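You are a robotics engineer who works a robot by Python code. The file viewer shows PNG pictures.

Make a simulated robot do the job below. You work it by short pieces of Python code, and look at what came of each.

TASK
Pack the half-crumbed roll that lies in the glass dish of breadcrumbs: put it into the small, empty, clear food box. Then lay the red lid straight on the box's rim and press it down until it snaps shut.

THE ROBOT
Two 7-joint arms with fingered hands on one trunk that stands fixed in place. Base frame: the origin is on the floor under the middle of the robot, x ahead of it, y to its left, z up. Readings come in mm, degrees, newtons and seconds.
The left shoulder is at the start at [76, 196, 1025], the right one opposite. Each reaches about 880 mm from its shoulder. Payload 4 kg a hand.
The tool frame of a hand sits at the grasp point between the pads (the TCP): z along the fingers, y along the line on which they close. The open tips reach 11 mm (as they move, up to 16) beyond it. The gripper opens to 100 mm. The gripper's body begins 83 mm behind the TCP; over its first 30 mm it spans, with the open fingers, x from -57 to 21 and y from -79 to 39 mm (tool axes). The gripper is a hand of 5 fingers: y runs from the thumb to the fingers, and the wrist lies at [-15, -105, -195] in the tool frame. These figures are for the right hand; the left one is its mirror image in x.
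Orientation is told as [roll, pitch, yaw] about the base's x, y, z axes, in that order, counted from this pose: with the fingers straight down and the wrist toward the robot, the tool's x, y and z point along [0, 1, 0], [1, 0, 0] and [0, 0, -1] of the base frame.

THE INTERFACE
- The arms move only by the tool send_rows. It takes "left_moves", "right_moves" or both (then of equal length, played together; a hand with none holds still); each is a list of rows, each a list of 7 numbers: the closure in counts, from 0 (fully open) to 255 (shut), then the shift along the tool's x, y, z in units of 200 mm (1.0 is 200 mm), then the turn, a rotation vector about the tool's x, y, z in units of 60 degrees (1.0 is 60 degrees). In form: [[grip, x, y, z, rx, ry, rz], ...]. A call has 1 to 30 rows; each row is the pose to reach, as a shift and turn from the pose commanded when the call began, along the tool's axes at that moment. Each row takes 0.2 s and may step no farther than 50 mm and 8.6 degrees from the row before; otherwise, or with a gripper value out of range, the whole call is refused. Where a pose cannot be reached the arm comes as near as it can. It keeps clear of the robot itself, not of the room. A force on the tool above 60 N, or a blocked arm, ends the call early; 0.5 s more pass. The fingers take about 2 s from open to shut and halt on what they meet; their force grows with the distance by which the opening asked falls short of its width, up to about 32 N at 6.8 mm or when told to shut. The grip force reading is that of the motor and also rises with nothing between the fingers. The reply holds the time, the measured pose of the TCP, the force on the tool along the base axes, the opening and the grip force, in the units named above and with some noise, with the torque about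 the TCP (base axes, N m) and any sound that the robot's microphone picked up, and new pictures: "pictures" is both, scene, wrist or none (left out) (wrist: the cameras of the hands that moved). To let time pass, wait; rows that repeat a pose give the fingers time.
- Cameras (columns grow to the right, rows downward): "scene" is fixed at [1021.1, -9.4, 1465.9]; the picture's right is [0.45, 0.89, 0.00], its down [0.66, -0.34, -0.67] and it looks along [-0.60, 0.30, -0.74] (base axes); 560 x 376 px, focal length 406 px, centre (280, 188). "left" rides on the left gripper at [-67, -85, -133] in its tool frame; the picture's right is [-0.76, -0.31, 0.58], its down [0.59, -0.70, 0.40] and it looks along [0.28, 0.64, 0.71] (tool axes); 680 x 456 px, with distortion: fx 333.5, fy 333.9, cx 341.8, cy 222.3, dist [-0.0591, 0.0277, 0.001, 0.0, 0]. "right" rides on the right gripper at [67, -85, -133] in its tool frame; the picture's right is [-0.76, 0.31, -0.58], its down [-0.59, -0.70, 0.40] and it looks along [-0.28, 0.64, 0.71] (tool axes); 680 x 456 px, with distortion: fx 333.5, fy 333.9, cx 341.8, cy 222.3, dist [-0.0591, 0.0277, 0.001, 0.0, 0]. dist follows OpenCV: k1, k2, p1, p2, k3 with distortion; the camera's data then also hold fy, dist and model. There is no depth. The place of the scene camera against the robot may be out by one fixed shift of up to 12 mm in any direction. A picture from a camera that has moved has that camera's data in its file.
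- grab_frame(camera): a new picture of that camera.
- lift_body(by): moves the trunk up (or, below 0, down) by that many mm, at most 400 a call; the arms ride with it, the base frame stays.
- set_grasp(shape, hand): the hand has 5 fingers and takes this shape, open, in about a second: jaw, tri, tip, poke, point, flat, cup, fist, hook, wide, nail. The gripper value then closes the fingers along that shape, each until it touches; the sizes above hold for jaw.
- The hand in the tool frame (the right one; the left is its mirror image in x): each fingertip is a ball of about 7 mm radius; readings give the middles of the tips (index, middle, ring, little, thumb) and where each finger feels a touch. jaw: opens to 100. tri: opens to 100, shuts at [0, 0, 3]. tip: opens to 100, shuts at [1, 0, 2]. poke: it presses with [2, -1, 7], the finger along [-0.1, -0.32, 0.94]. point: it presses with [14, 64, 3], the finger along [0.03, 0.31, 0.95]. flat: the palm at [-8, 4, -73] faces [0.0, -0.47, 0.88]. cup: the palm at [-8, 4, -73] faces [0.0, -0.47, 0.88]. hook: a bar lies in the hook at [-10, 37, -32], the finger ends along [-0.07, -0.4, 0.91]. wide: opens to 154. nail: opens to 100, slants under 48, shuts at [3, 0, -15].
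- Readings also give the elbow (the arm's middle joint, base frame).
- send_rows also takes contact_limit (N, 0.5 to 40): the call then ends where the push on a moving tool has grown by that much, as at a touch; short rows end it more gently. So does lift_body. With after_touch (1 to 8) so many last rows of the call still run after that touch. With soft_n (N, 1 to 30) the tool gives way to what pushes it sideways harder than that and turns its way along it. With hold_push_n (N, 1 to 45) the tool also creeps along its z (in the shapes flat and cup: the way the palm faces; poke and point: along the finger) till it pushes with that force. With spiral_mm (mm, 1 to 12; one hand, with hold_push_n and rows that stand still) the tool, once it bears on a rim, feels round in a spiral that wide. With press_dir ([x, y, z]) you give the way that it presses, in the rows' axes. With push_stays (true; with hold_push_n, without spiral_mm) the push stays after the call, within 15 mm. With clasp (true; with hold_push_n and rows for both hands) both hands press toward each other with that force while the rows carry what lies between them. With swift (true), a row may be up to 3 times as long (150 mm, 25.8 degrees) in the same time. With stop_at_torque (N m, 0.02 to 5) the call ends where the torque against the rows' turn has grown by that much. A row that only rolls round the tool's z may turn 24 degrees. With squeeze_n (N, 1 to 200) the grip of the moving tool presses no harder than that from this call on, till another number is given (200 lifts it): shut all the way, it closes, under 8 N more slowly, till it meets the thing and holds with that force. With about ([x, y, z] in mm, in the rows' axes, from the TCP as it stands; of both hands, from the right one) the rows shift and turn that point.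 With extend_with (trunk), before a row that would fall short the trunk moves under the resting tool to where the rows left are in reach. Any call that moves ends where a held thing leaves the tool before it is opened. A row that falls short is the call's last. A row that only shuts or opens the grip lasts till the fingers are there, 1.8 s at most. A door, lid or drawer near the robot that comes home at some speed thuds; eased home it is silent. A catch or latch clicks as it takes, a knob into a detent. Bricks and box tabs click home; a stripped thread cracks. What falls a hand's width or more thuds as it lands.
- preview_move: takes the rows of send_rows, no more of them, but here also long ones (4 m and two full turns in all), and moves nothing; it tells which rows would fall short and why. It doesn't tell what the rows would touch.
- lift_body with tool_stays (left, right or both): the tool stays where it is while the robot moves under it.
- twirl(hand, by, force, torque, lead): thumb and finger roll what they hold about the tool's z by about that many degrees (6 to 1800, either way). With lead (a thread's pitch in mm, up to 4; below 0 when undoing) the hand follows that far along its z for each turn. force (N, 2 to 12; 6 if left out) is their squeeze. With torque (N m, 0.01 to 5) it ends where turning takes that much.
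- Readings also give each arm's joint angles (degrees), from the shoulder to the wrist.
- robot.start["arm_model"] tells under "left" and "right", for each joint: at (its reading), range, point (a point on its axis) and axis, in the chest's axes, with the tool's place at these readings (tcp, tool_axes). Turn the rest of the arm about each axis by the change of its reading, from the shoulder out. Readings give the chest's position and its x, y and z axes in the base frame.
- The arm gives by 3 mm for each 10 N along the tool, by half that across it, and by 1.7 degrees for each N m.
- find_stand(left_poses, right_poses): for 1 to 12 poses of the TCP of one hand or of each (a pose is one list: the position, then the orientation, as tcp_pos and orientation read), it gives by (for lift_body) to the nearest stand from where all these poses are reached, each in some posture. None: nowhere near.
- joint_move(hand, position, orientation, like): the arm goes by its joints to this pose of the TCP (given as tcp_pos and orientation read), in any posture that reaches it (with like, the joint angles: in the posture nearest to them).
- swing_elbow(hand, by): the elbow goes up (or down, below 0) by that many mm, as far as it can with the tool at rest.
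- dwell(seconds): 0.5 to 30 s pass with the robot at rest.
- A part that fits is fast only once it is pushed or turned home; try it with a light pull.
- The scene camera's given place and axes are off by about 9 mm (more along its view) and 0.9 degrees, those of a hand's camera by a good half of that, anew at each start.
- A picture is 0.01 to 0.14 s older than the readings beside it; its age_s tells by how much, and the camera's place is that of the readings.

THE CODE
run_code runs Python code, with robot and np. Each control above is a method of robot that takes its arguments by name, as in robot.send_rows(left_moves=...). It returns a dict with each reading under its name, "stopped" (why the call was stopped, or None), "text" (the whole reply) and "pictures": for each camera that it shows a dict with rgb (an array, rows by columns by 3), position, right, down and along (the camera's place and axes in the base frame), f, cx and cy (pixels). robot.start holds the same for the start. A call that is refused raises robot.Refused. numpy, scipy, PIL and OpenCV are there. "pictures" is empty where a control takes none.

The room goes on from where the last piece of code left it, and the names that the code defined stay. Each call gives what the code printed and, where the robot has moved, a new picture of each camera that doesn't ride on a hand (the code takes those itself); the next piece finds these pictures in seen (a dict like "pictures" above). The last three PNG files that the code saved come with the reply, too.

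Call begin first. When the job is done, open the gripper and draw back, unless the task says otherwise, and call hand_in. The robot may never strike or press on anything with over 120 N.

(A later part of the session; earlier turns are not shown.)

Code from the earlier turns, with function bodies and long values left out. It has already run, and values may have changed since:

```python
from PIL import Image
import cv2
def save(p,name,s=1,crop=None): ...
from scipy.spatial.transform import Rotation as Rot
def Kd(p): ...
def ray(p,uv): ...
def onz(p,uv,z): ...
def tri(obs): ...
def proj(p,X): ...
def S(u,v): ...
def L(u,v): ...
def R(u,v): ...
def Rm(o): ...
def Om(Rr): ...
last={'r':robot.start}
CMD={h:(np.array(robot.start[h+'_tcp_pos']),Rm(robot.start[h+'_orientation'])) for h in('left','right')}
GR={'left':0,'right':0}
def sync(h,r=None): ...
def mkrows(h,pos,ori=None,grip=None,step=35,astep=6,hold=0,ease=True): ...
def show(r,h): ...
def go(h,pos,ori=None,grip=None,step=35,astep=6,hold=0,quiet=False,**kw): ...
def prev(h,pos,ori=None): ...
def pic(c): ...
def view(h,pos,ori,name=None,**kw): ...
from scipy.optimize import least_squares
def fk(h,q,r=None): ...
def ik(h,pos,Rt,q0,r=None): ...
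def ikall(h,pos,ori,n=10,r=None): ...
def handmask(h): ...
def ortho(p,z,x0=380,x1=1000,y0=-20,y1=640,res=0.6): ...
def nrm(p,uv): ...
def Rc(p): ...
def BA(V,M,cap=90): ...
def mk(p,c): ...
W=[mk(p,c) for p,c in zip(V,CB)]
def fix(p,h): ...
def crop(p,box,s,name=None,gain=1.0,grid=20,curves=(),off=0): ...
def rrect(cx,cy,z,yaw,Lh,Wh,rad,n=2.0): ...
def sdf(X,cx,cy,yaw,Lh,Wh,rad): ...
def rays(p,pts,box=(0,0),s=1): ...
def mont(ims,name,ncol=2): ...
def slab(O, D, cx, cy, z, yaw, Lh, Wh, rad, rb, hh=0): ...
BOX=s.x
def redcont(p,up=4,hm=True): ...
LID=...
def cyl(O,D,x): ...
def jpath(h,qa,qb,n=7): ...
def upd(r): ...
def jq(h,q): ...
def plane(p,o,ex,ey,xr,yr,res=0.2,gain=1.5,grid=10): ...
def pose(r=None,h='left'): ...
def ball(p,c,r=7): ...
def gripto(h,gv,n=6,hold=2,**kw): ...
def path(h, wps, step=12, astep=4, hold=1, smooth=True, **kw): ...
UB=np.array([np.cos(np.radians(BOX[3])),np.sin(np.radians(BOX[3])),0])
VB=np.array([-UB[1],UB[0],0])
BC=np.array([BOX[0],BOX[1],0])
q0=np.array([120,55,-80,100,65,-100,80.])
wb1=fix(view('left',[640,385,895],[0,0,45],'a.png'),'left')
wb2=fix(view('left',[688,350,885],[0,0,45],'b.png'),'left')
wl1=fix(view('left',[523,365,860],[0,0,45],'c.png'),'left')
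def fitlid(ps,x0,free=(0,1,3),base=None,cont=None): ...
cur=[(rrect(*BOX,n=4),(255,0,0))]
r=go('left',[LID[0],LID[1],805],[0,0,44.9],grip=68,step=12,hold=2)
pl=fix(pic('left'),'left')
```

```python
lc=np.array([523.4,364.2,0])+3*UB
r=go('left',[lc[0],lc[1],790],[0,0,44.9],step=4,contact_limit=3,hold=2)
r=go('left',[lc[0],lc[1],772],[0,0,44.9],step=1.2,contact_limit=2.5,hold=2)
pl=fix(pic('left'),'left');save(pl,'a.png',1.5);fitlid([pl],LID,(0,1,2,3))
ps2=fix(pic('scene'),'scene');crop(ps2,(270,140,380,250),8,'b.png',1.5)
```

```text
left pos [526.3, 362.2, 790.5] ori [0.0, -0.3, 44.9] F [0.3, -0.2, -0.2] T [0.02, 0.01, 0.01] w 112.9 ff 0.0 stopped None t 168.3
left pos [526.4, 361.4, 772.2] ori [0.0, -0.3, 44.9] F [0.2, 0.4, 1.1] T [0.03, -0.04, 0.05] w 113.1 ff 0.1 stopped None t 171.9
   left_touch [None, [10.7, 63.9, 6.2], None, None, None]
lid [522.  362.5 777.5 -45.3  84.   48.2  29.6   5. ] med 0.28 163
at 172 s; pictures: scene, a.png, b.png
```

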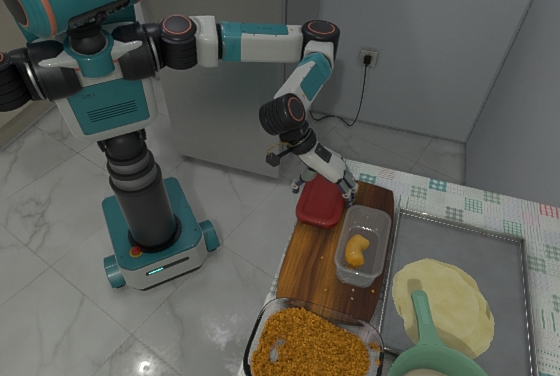

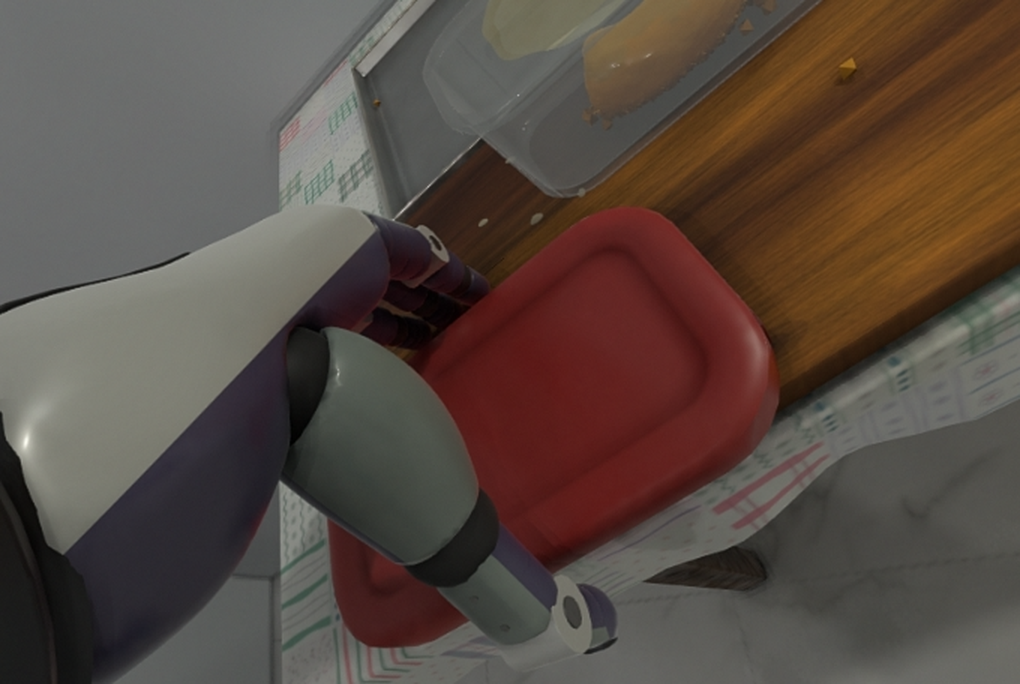

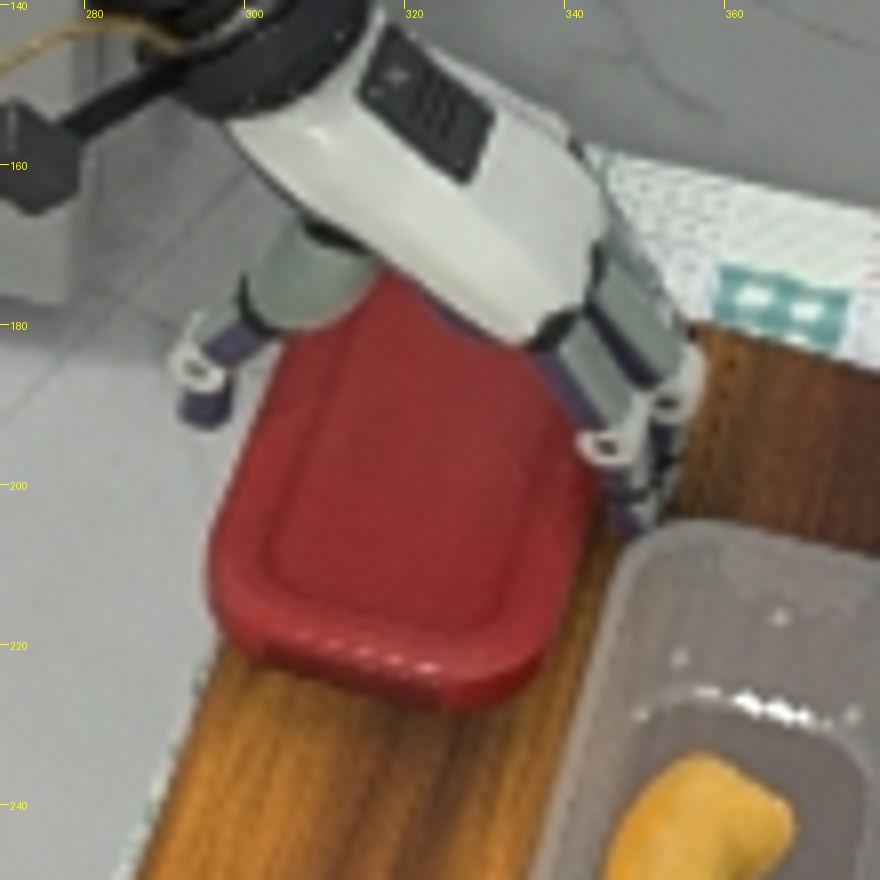

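```python
r=go('left',[lc[0]-0.7,lc[1]-0.2,776.5],[0,0,44.9],step=2,hold=2)
r=gripto('left',86,n=3,hold=3,squeeze_n=10)
r=gripto('left',110,n=4,hold=4,squeeze_n=10)
pl=fix(pic('left'),'left');save(pl,'a.png',1.5);fitlid([pl],LID,(0,1,2,3))
```

```text
left pos [525.3, 361.8, 777.6] ori [0.0, -0.3, 44.9] F [0.0, -0.5, 0.4] T [0.0, -0.02, 0.0] w 113.1 ff 0.0 stopped None t 173.0
left pos [525.4, 361.7, 777.6] ori [0.0, -0.3, 44.9] F [-0.6, -0.7, -0.2] T [0.0, 0.02, -0.03] w 98.6 ff 0.8 stopped None t 175.9
   left_touch [[-7.5, 51.7, -6.6], None, [27.7, 52.3, -5.2], None, [-0.2, -45.6, 2.8]]
[[-6.1, 60.0, -1.5], [11.1, 60.9, 2.1], [28.2, 60.2, -0.5], [43.3, 53.7, -20.1], [-0.3, -51.2, 2.5]] [-0.04, -0.04, 0.08]
left pos [525.4, 361.7, 778.1] ori [-0.2, -0.4, 44.9] F [-0.2, 0.6, 1.2] T [0.04, -0.02, 0.0] w 96.0 ff 10.2 stopped None t 177.8
   left_touch [[-6.8, 50.8, -4.5], [11.0, 50.9, -0.4], [27.6, 50.9, -5.1], None, [-0.7, -46.2, 2.9]]
[[-5.9, 57.1, -1.2], [10.9, 57.0, 4.6], [26.5, 57.4, -0.3], [42.3, 49.7, -19.0], [-0.3, -51.2, 2.5]] [0.01, -0.21, 0.68]
lid [522.6 365.  777.3 -44.6  84.   48.2  29.6   5. ] med 0.27 165
at 178 s; pictures: scene, a.png
```

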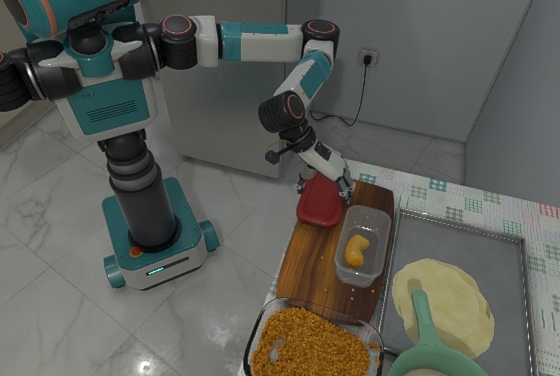

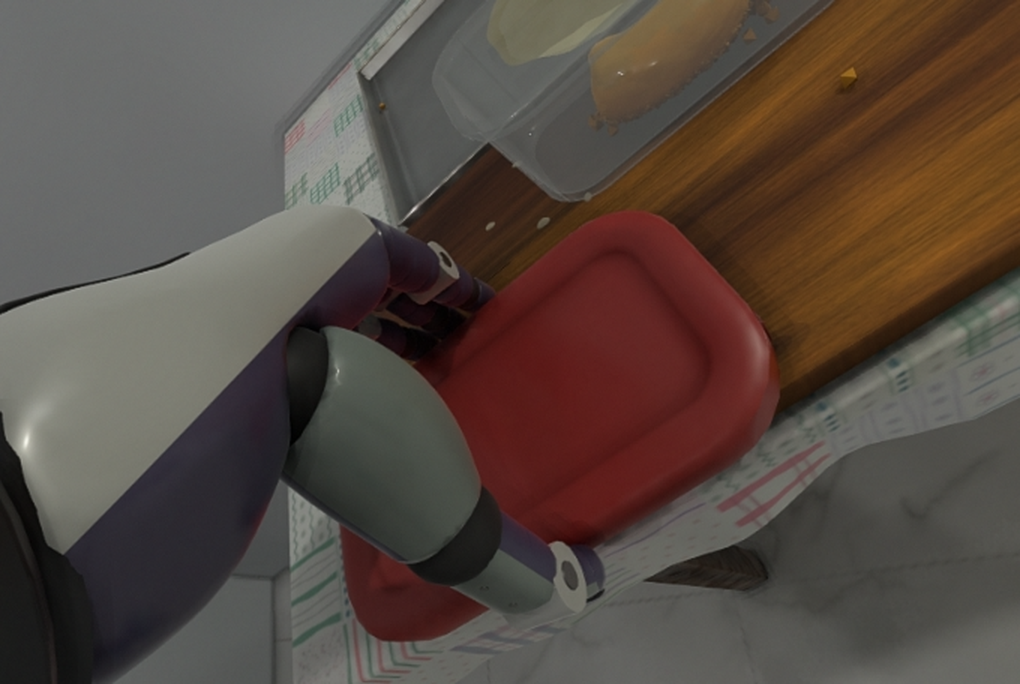

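```python
pl0=pl
def redmask(p):
    a=np.asarray(p['rgb']).astype(np.float32);r,g,b=a[...,0],a[...,1],a[...,2]
    return ((r>1.75*g)&(b>0.85*g)&(r>30))
p0=CMD['left'][0]
r=go('left',[p0[0],p0[1],795],step=2,hold=1)
r=go('left',[p0[0],p0[1],865],step=10,hold=2)
pl=fix(pic('left'),'left');save(pl,'a.png',1.5);fitlid([pl],LID+np.array([0,0,88,0,0,0,0,0]),(0,1,2,3))
m0,m1=redmask(pl0),redmask(pl)
Image.fromarray((np.dstack([m0,m1,m1])*255).astype(np.uint8)).crop((200,110,560,456)).resize((1080,1038),Image.NEAREST).save('b.png')
ps2=fix(pic('scene'),'scene');crop(ps2,(270,110,380,230),8,'c.png',1.5)
```

```text
left pos [523.7, 362.0, 797.0] ori [-0.2, -0.3, 44.9] F [-0.5, -0.2, -1.0] T [0.02, -0.01, 0.03] w 96.1 ff 10.1 stopped None t 180.5
   left_touch [[-5.9, 51.6, 0.2], [10.1, 50.9, 1.1], [26.9, 51.4, -1.7], None, [0.1, -46.1, 3.5]]
left pos [523.7, 362.4, 864.3] ori [-0.1, -0.3, 44.9] F [0.3, -0.4, -0.8] T [-0.04, -0.02, 0.01] w 95.9 ff 9.9 stopped None t 182.4
   left_touch [[-6.6, 52.4, 0.0], [10.7, 50.3, 0.4], [26.6, 51.5, -2.2], None, [0.2, -45.8, 2.4]]
lid [525.4 366.4 856.1 -44.7  84.   48.2  29.6   5. ] med 0.39 157
at 182 s; pictures: scene, a.png, b.png, c.png
```

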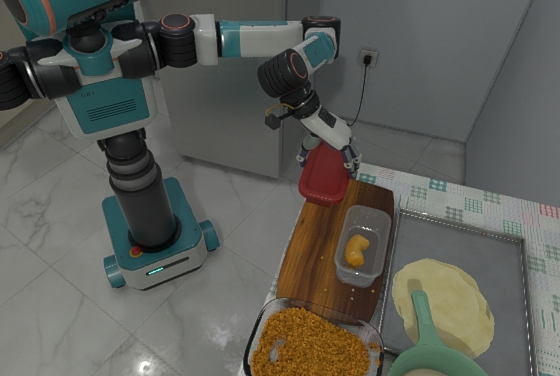

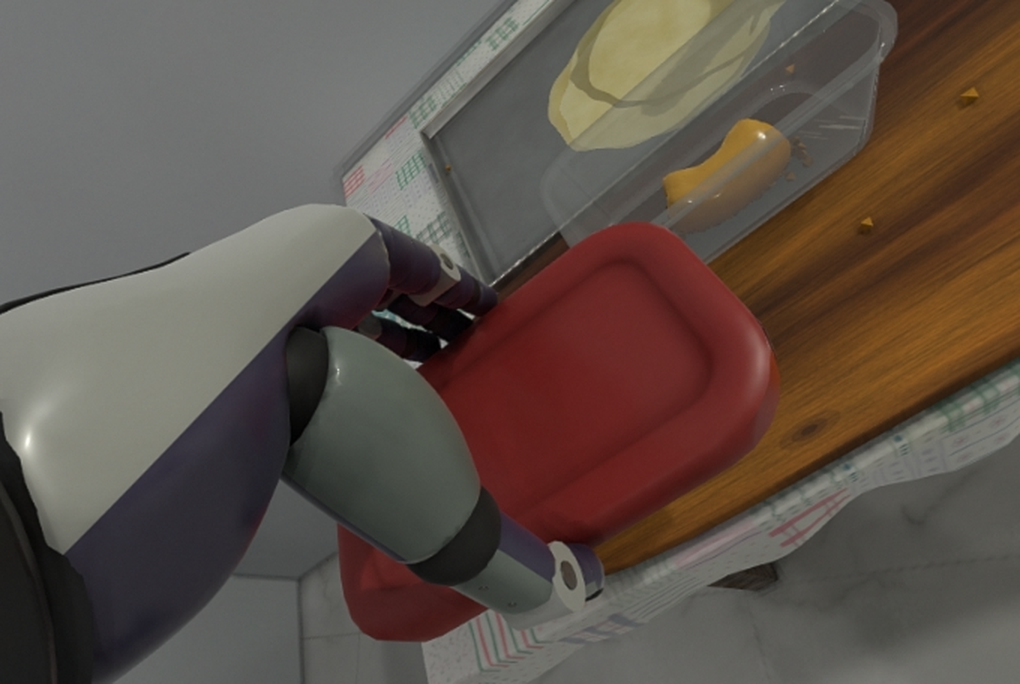

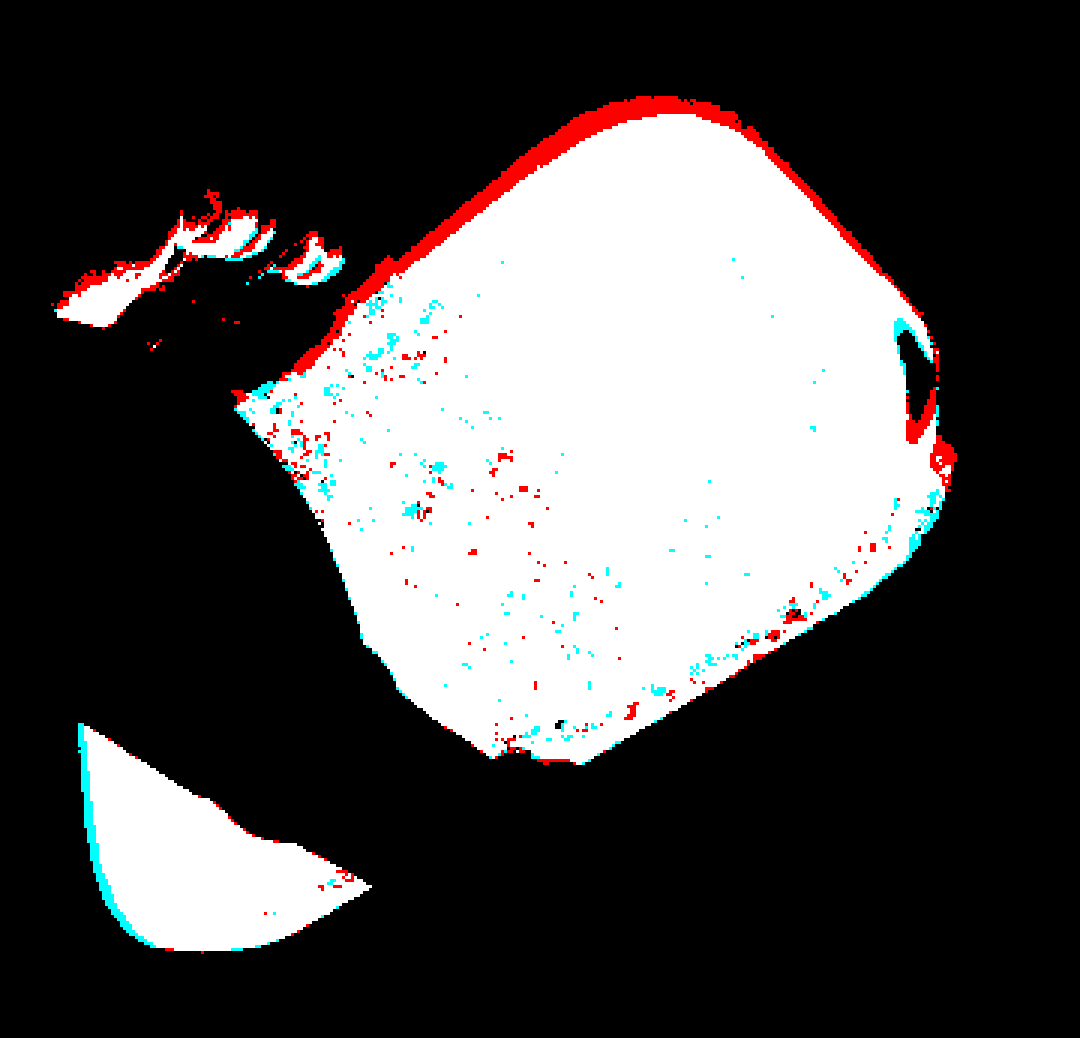

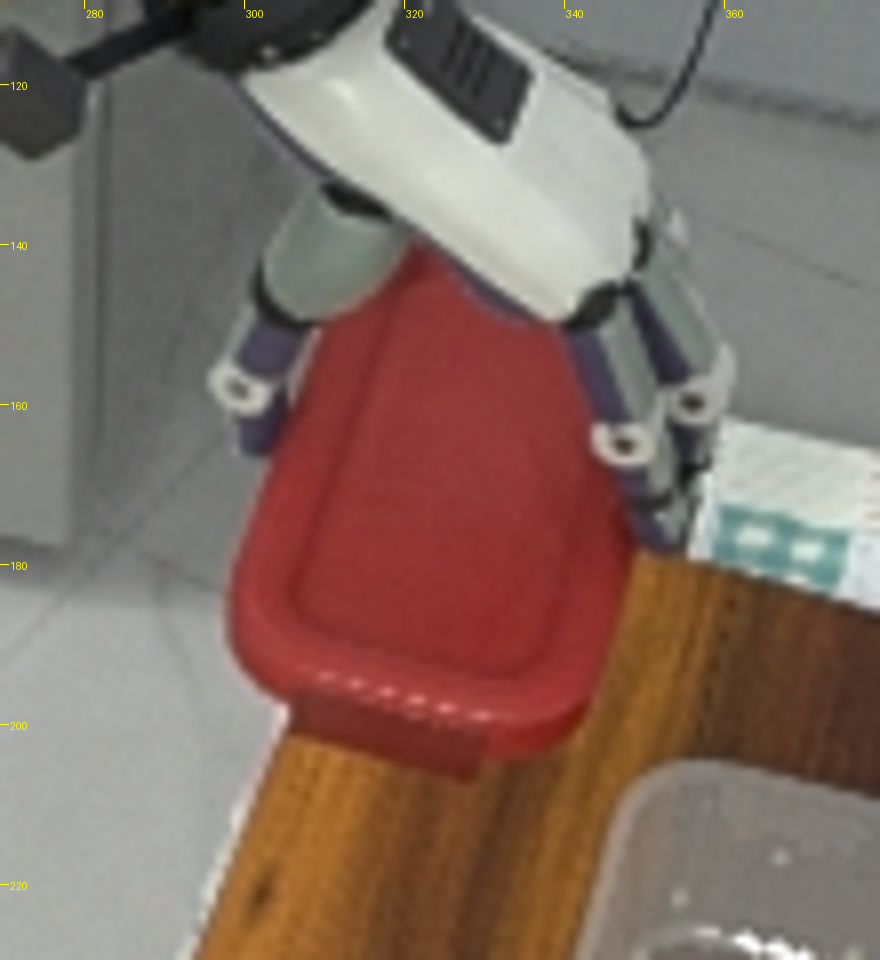

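```python
def redc2(p,polys=(),up=4,minA=300,st=8):
    a=cv2.resize(np.asarray(p['rgb']).astype(np.float32),None,fx=up,fy=up,interpolation=cv2.INTER_CUBIC)
    a=cv2.GaussianBlur(a,(0,0),2)
    r,g,b=a[...,0],a[...,1],a[...,2]
    m=((r>1.55*g)&(b>0.82*g)&(r>30)).astype(np.uint8)
    m=cv2.morphologyEx(m,cv2.MORPH_OPEN,np.ones((9,9),np.uint8))
    cs,_=cv2.findContours(m,cv2.RETR_EXTERNAL,cv2.CHAIN_APPROX_NONE)
    c=np.vstack([c[:,0][::st] for c in cs if cv2.contourArea(c)>minA*up*up])
    uv=(c+0.5)/up-0.5;H,Wd=p['rgb'].shape[:2]
    ok=(uv[:,0]>2)&(uv[:,0]<Wd-3)&(uv[:,1]>2)&(uv[:,1]<H-3)
    for po in polys:
        po=np.array(po,np.float32);ok&=np.array([cv2.pointPolygonTest(po,(float(u),float(v)),False)<0 for u,v in uv])
    return uv[ok]
HP=np.array([(0,200),(380,180),(470,250),(520,290),(450,400),(500,490),(560,530),(625,545),(625,620),(505,645),(330,520),(250,470),(0,684)])/1.5
def fit6(ps,cs,x0,shape,free=range(6),pr=True):
    ob=[rays(p,c) for p,c in zip(ps,cs)];O=np.vstack([o for o,d in ob]);D=np.vstack([d for o,d in ob]);free=list(free)
    def f(y):
        x=np.array(x0,float);x[free]=y
        Rl=Rot.from_euler('xyz',x[3:6],degrees=True).as_matrix()
        return slab((O-x[:3])@Rl,D@Rl,0,0,0,0,*shape[:3],2,shape[3])
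    s=least_squares(f,np.array(x0,float)[free],loss='cauchy',f_scale=0.4)
    x=np.array(x0,float);x[free]=s.x
    if pr: print('lid6',np.round(x,2).tolist(),'med',np.median(np.abs(s.fun)).round(2),len(O))
    return x
# shape from views at rest, each with its own small shift
vs=[W[0],W[1],W[9],wl1,pl0,W[11]]
HP2=np.array([(0,200),(380,180),(500,280),(480,500),(560,570),(635,600),(635,684),(0,684)])/1.5
cs=[redc2(W[0]),redc2(W[1]),redc2(W[9]),redc2(wl1,[HP2]),redc2(pl0,[HP]),redc2(W[11],[[(300,221),(335,228),(335,240),(300,240)]])]
ob=[rays(p,c) for p,c in zip(vs,cs)]
def f(y):
    out=[slab(O,D,y[0]+y[8+3*k],y[1]+y[9+3*k],y[2]+y[10+3*k],*y[3:7],2,y[7]) for k,(O,D) in enumerate(ob)]
    return np.r_[np.concatenate(out),np.repeat(y[8:]*0.4,3)]
s=least_squares(f,np.r_[LID,np.zeros(18)],loss='cauchy',f_scale=0.4);print(s.x[:8],s.x[8:].reshape(-1,3),np.median(np.abs(s.fun)))
SH=[s.x[4],s.x[5],s.x[6],s.x[7]]
x0=fit6([pl0],[redc2(pl0,[HP])],[523,365,777,0,0,-45],SH)
c1=redc2(pl,[HP])
x1=fit6([pl],[c1],[523,365,861,0,0,-45],SH)
SP=[[(290,100),(360,100),(360,180),(346,181),(340,155),(315,155),(304,168),(290,168)],[(303,195),(332,200),(332,210),(303,210)]]
c2=redc2(ps2,SP)
x2=fit6([pl,ps2],[c1,c2],x1,SH)
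def lidcur(x,shape=None):
    sh=shape or SH;Rl=Rot.from_euler('xyz',x[3:6],degrees=True).as_matrix()
    return [(rrect(0,0,k*(sh[3]+0.5),0,*sh[:3],n=4)@Rl.T+x[:3],c) for k,c in((1,(0,255,0)),(-1,(0,200,255)))]
crop(pl,(200,120,560,456),3,'a.png',1.8,curves=lidcur(x2))
crop(ps2,(270,110,380,230),8,'c.png',1.5,curves=lidcur(x2))
```

```text
[522.4 364.2 778.6 -44.9  83.4  47.8  30.    5.4] [[-0.8  0.3  0. ]
 [-0.1 -1.   0.9]
 [-0.3  0.5 -0.2]
 [ 0.2 -2.3  0.5]
 [ 0.6 -0.2 -1. ]
 [ 0.2  0.5 -3.8]] 0.20058494290624443
lid6 [522.9, 363.99, 777.3, 0.86, 0.09, -44.5] med 0.11 247
lid6 [524.23, 364.26, 862.01, -1.26, 2.64, -43.98] med 0.15 249
lid6 [524.27, 364.27, 861.93, -1.13, 2.75, -43.93] med 0.18 277
at 182 s; pictures: a.png, c.png
```

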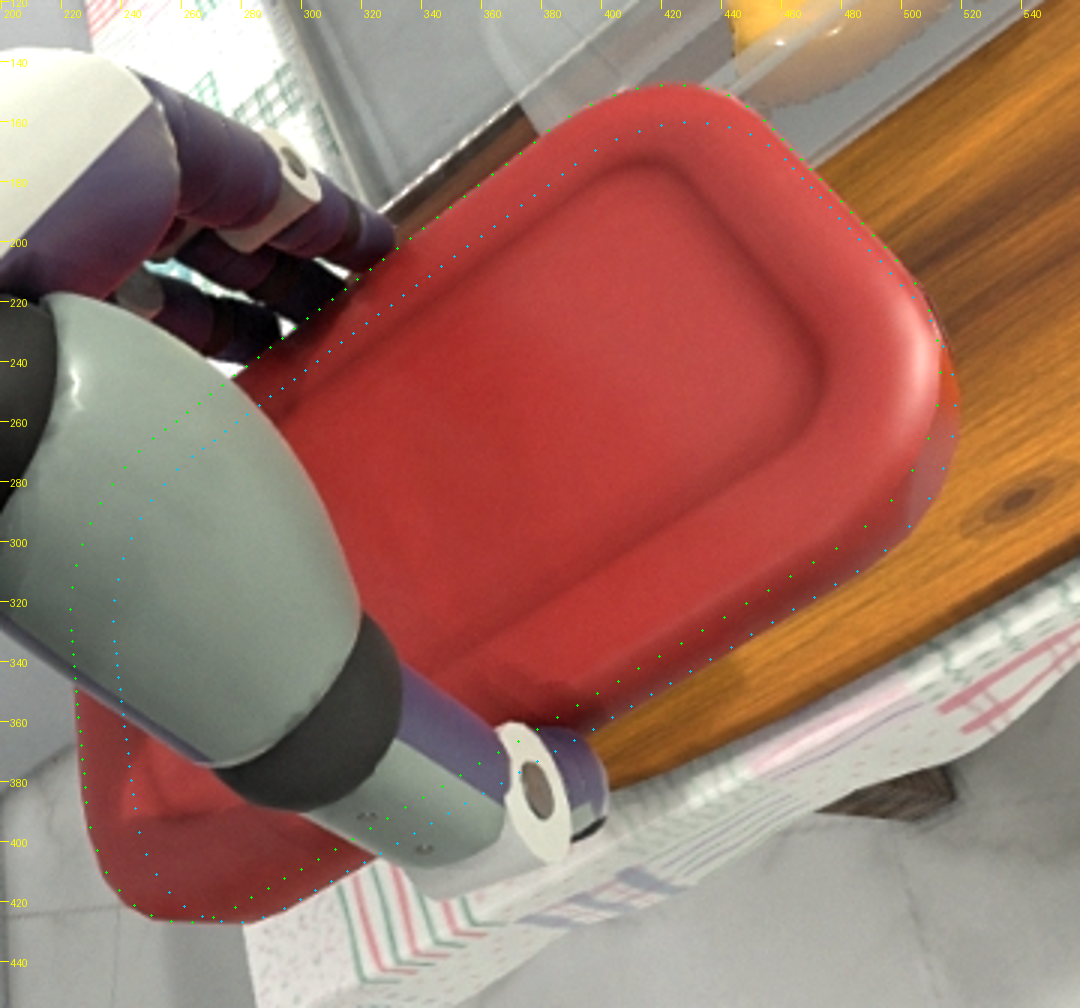

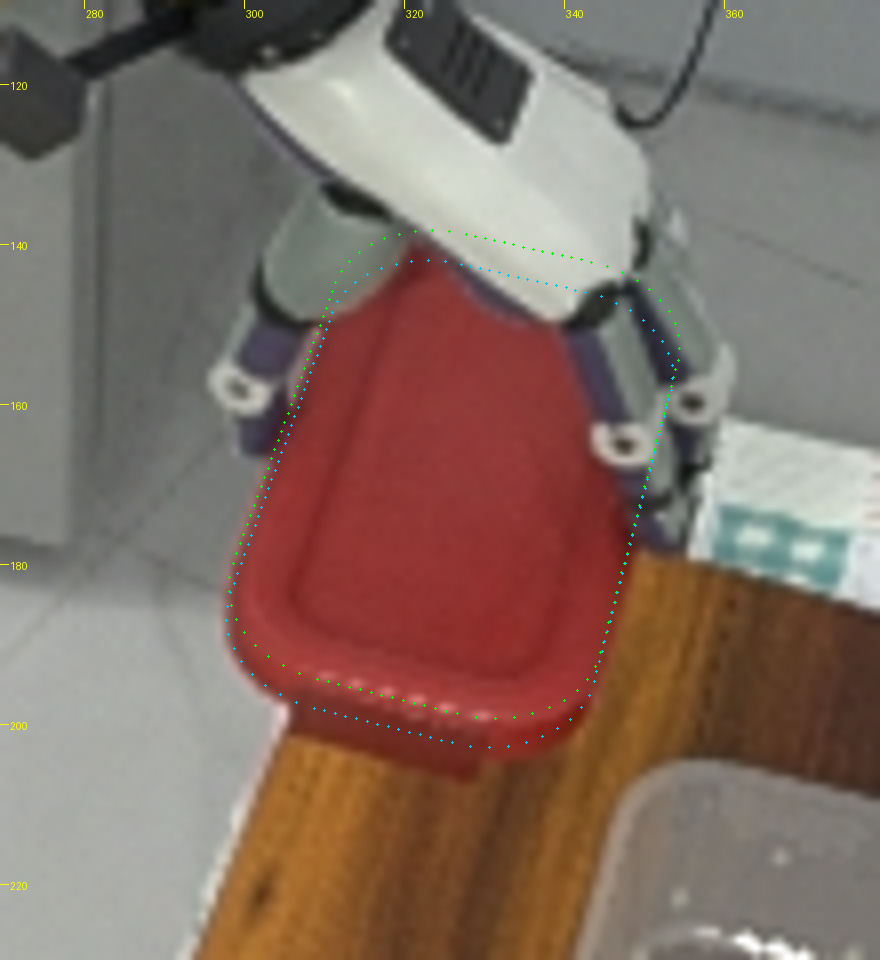

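```python
def camat(h,pos,ori):
    Rt=Rm(ori);sg=1 if h=='right' else -1
    return dict(position=np.array(pos)+Rt@np.array([67*sg,-85,-133]),right=Rt@np.array([-0.76,0.31*sg,-0.58*sg]),down=Rt@np.array([-0.59*sg,-0.70,0.40]),along=Rt@np.array([-0.28*sg,0.64,0.71]),f=333.5,fy=333.9,cx=341.8,cy=222.3,dist=[-0.0591,0.0277,0.001,0,0])
print(last['r']['right_joint angles'],last['r']['right_tcp_pos'])
for pos,ori in [([640,110,850],[0,-30,45]),([640,120,860],[0,-25,55]),([680,110,860],[0,-30,60]),([600,120,830],[0,-35,45])]:
    cm=camat('right',pos,ori);print(pos,ori,cm['position'],proj(cm,[[688,350,830],[631,406,830],[746,293,830],[523,364,860]]).tolist())
    prev('right',pos,ori)
```

```text
[100.8, 66.5, -32.5, 126.5, -90.6, 114.8, -127.8] [427.8, -280.8, 1031.3]
[640, 110, 850] [0, -30, 45] [493.5  58.3 922.7] [[218.2292920833949, 103.71367735350135], [144.39064071432793, 45.34001272703193], [285.05238976679146, 156.6344903829671], [-18.256303943034595, -87.72141559913382]]
every row is in reach
right fingertips at the last pose, as now bent (base frame): [[668.0, 148.0, 877.0], [682.0, 139.0, 875.0], [693.0, 126.0, 878.0], [694.0, 105.0, 894.0], [604.0, 76.0, 818.0]]
[640, 120, 860] [0, -25, 55] [508.7  49.3 944.6] [[262.533867235488, 123.74327627096608], [202.56077100358524, 70.09120974297957], [321.32914674345955, 176.5020718752884], [84.24617963225154, -25.326965254813928]]
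every row is in reach
right fingertips at the last pose, as now bent (base frame): [[662.0, 165.0, 883.0], [678.0, 158.0, 880.0], [691.0, 147.0, 884.0], [696.0, 128.0, 901.0], [609.0, 79.0, 833.0]]
[680, 110, 860] [0, -30, 60] [551.9  22.2 932.7] [[234.17402539772547, 125.80612382578575], [176.49213025386948, 73.46771058649617], [293.19303312069337, 179.40054747998357], [46.63307284718326, -38.64885781451056]]
right hand would fall short: row 15 (row 15: joint 7 at its end (1 is at the shoulder); short by 15.0 mm and 2.0 degrees; another posture of the arm reaches the last pose; with extend_with the robot looks for a place from which the rows are in reach)
right fingertips at the last pose, as now bent (base frame): [[697.0, 155.0, 887.0], [713.0, 150.0, 885.0], [727.0, 139.0, 888.0], [733.0, 120.0, 904.0], [654.0, 68.0, 828.0]]
[600, 120, 830] [0, -35, 45] [449.4  64.2 890.2] [[252.90502259864328, 124.37263731187849], [187.03596926353376, 71.80643428389362], [313.07233335923723, 172.53264758288975], [89.84426461973527, -31.25506496311033]]
every row is in reach
right fingertips at the last pose, as now bent (base frame): [[626.0, 157.0, 861.0], [641.0, 147.0, 859.0], [651.0, 134.0, 862.0], [651.0, 112.0, 877.0], [566.0, 88.0, 794.0]]
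at 182 s; pictures: scene
```

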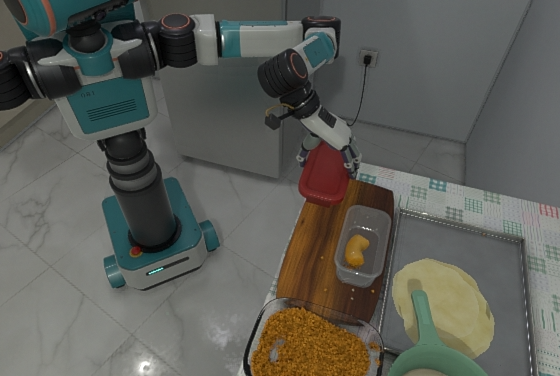

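```python
t,Rt=pose()
def lidinhand(x,t,Rt,bias=(0.86,0.09)):
    Rl=Rot.from_euler('xyz',[x[3]-bias[0]*0.7,x[4]-bias[1],x[5]],degrees=True).as_matrix()
    return Rt.T@(x[:3]-t),Rt.T@Rl
lp,lR=lidinhand(x2,t,Rt);print(lp)
def tcpfor(center,yaw,lp,lR):
    Rl=Rot.from_euler('z',yaw,degrees=True).as_matrix();Rt=Rl@lR.T
    return np.array(center,float)-Rt@lp,Rt
sync('right')
go('right',[540,0,930],[0,-25,30])
go('right',[615,130,845],[0,-35,45],step=25,hold=1)
pp,Rp=tcpfor([688.6,350,885],-44.4,lp,lR);print(pp,Om(Rp))
r=path('left',[([560,360,885],None),(pp,Rp)],step=12,hold=2)
pl=fix(pic('left'),'left');pr=fix(pic('right'),'right');ps2=fix(pic('scene'),'scene')
save(pl,'a.png',1.5);save(pr,'b.png',1.5);crop(pr,(130,0,370,230),4.5,'c.png',1.6,curves=cur)
```

```text
[0.9 1.7 2.4]
right pos [538.6, 0.5, 929.8] ori [0.0, -25.2, 29.9] F [-0.1, 0.6, -0.6] T [0.02, 0.02, 0.04] w 99.9 ff 0.1 stopped None t 185.0
   left_touch [[-6.6, 52.0, 0.4], [11.0, 50.8, 0.8], [26.6, 50.5, -1.8], None, [0.2, -46.9, 3.2]]
right pos [615.2, 130.5, 843.0] ori [0.3, -34.7, 44.6] F [0.4, -0.3, 1.2] T [-0.03, 0.0, 0.0] w 99.9 ff 0.1 stopped None t 187.0
   left_touch [[-5.7, 52.2, 0.0], [10.7, 51.5, 1.8], [26.8, 51.2, -1.8], None, [0.8, -45.9, 3.0]]
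[687.9 348.2 887.4] [-2.7 -2.1 44.4]
left pos [687.1, 347.7, 889.1] ori [-2.7, -2.6, 44.6] F [-0.1, 0.0, -0.1] T [0.0, 0.0, 0.0] w 96.4 ff 10.4 stopped None t 190.8
   left_touch [[-5.7, 51.6, -1.1], [11.5, 50.8, 2.2], [27.0, 50.7, -0.9], None, [0.0, -45.7, 2.9]]
at 191 s; pictures: scene, a.png, b.png, c.png
```

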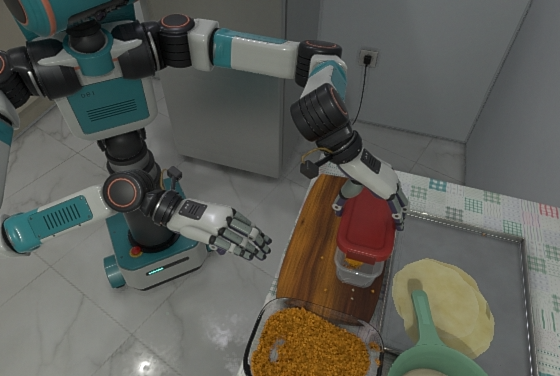

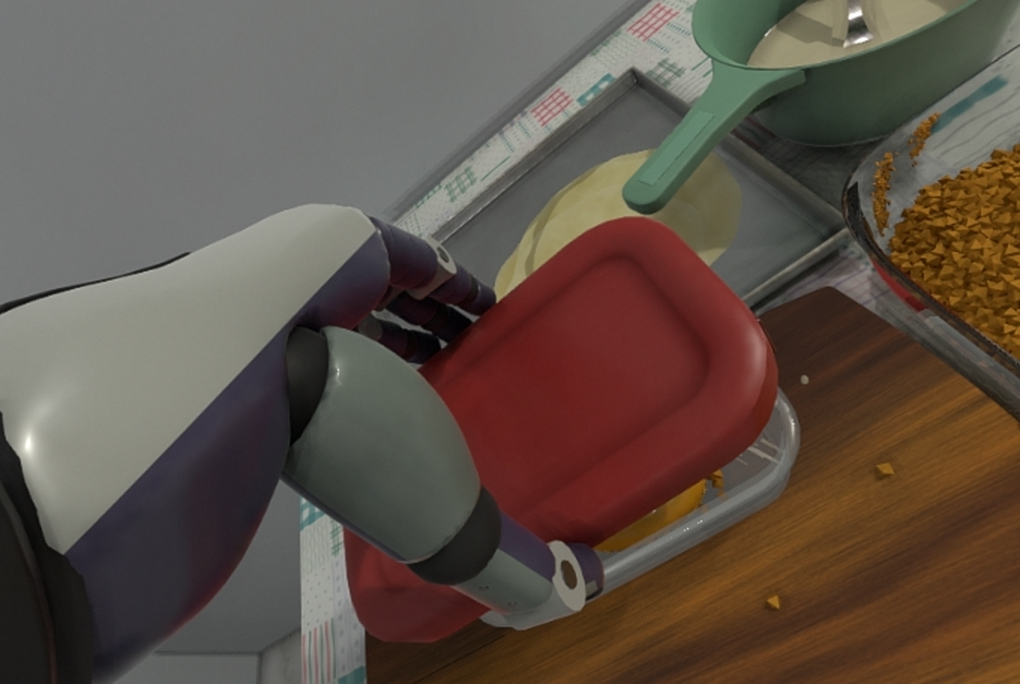

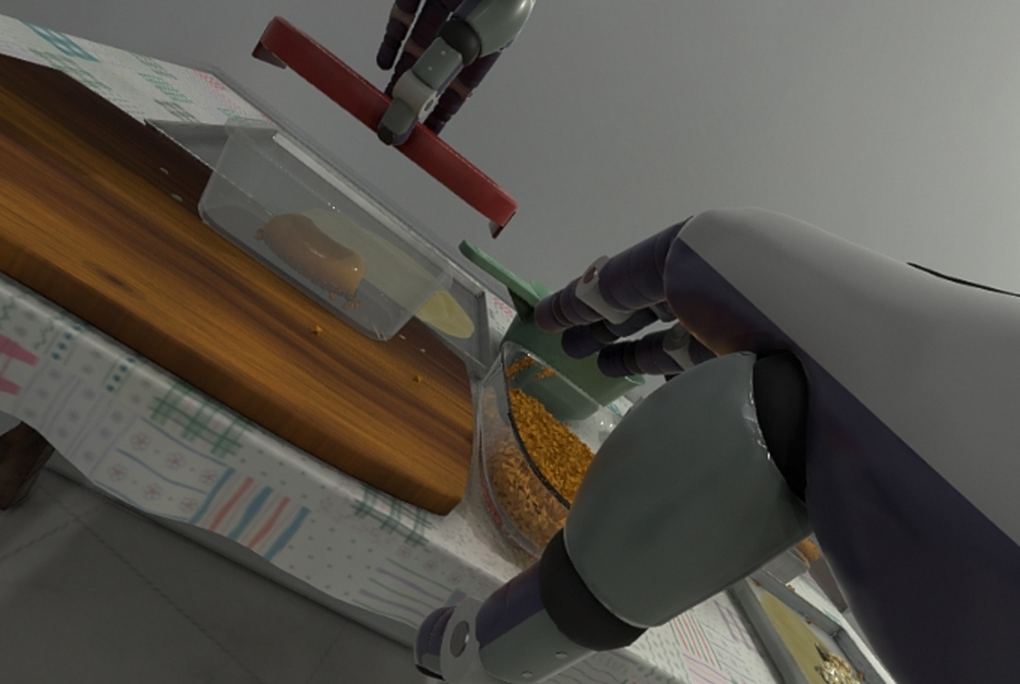

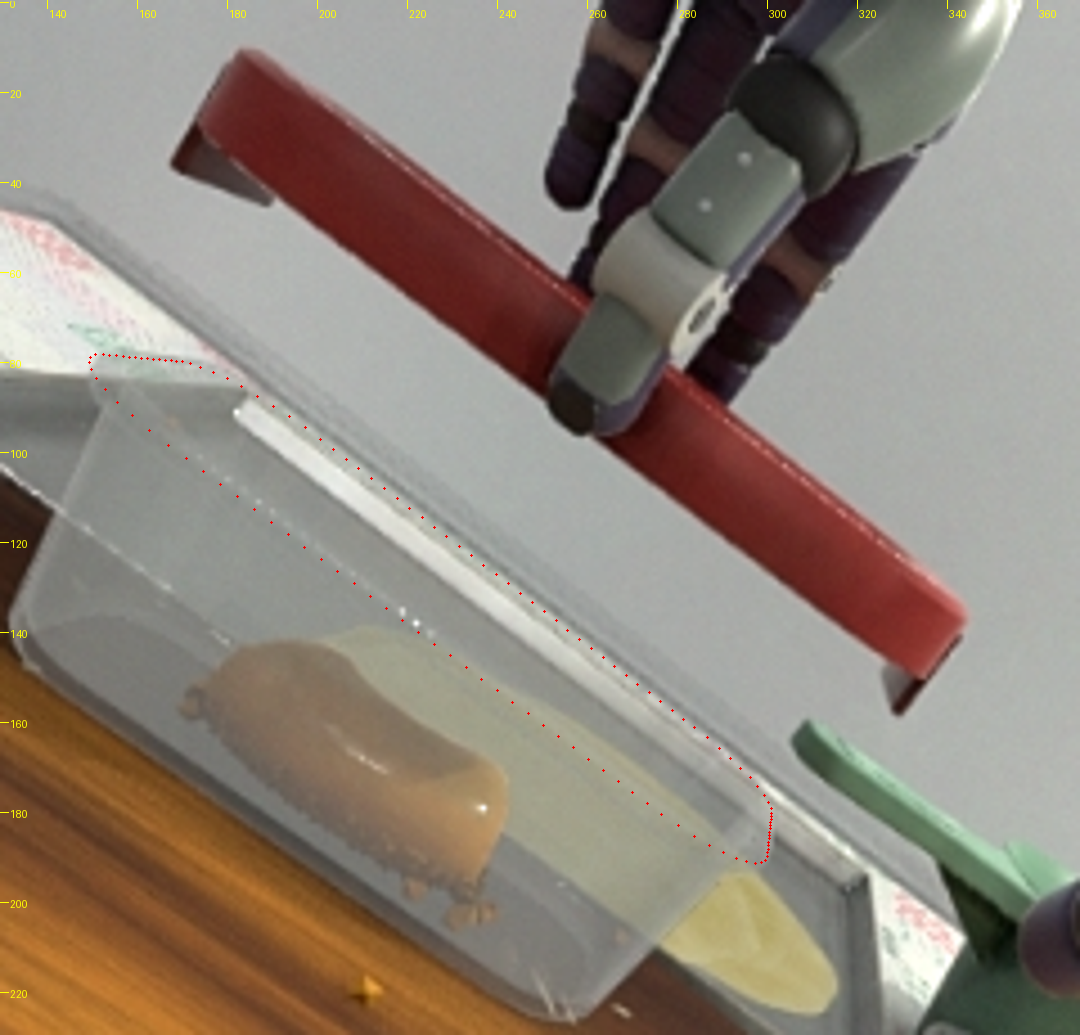

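```python
def state(zguess):
    global pl,pr,ps2
    r=robot.dwell(seconds=0.5);last['r']=r
    pl=fix(pic('left'),'left');pr=fix(pic('right'),'right');ps2=fix(pic('scene'),'scene')
    x=fit6([pl],[redc2(pl,[HP])],[688.6,350,zguess,0,0,-44.4],SH)
    return x
def sideview(p,name=None,v=-46,zr=(-75,70)):
    o=BC+v*VB+np.array([0,0,828.])
    im=plane(p,o,UB,np.array([0,0,-1.]),(-115,115),zr,res=0.2,gain=1.7)
    if name: im.save(name)
    return im
x=state(885)
i0=sideview(pr,zr=(-75,15))
lp,lR=lidinhand(x,*pose());print(lp)
pp,Rp=tcpfor([688.6,350,857],-44.4,lp,lR);print(pp,Om(Rp))
r=go('left',pp,Rp,step=5,hold=2,contact_limit=3)
x=state(857)
i1=sideview(pr,zr=(-75,15));mont([i0,i1],'a.png',1)
crop(pl,(200,120,560,456),3,'b.png',1.8,curves=cur+lidcur(x))
crop(ps2,(320,170,420,300),8,'c.png',1.6,curves=cur+lidcur(x))
```

```text
lid6 [685.63, 349.04, 885.7, -1.45, -1.8, -42.81] med 0.34 305
[ 2.1 -0.   3.2]
[689.8 348.4 860.2] [-0.7 -4.6 42.9]
left pos [688.9, 348.4, 861.9] ori [-0.6, -4.8, 43.0] F [-0.6, -0.4, 0.7] T [-0.01, -0.01, -0.02] w 96.4 ff 9.8 stopped None t 193.1
   left_touch [[-6.1, 51.6, -0.8], [11.2, 51.0, 2.1], [26.6, 51.1, -0.1], None, [-0.1, -45.9, 3.2]]
lid6 [689.29, 351.49, 860.63, -1.33, -0.18, -43.72] med 0.66 408
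at 194 s; pictures: scene, a.png, b.png, c.png
```

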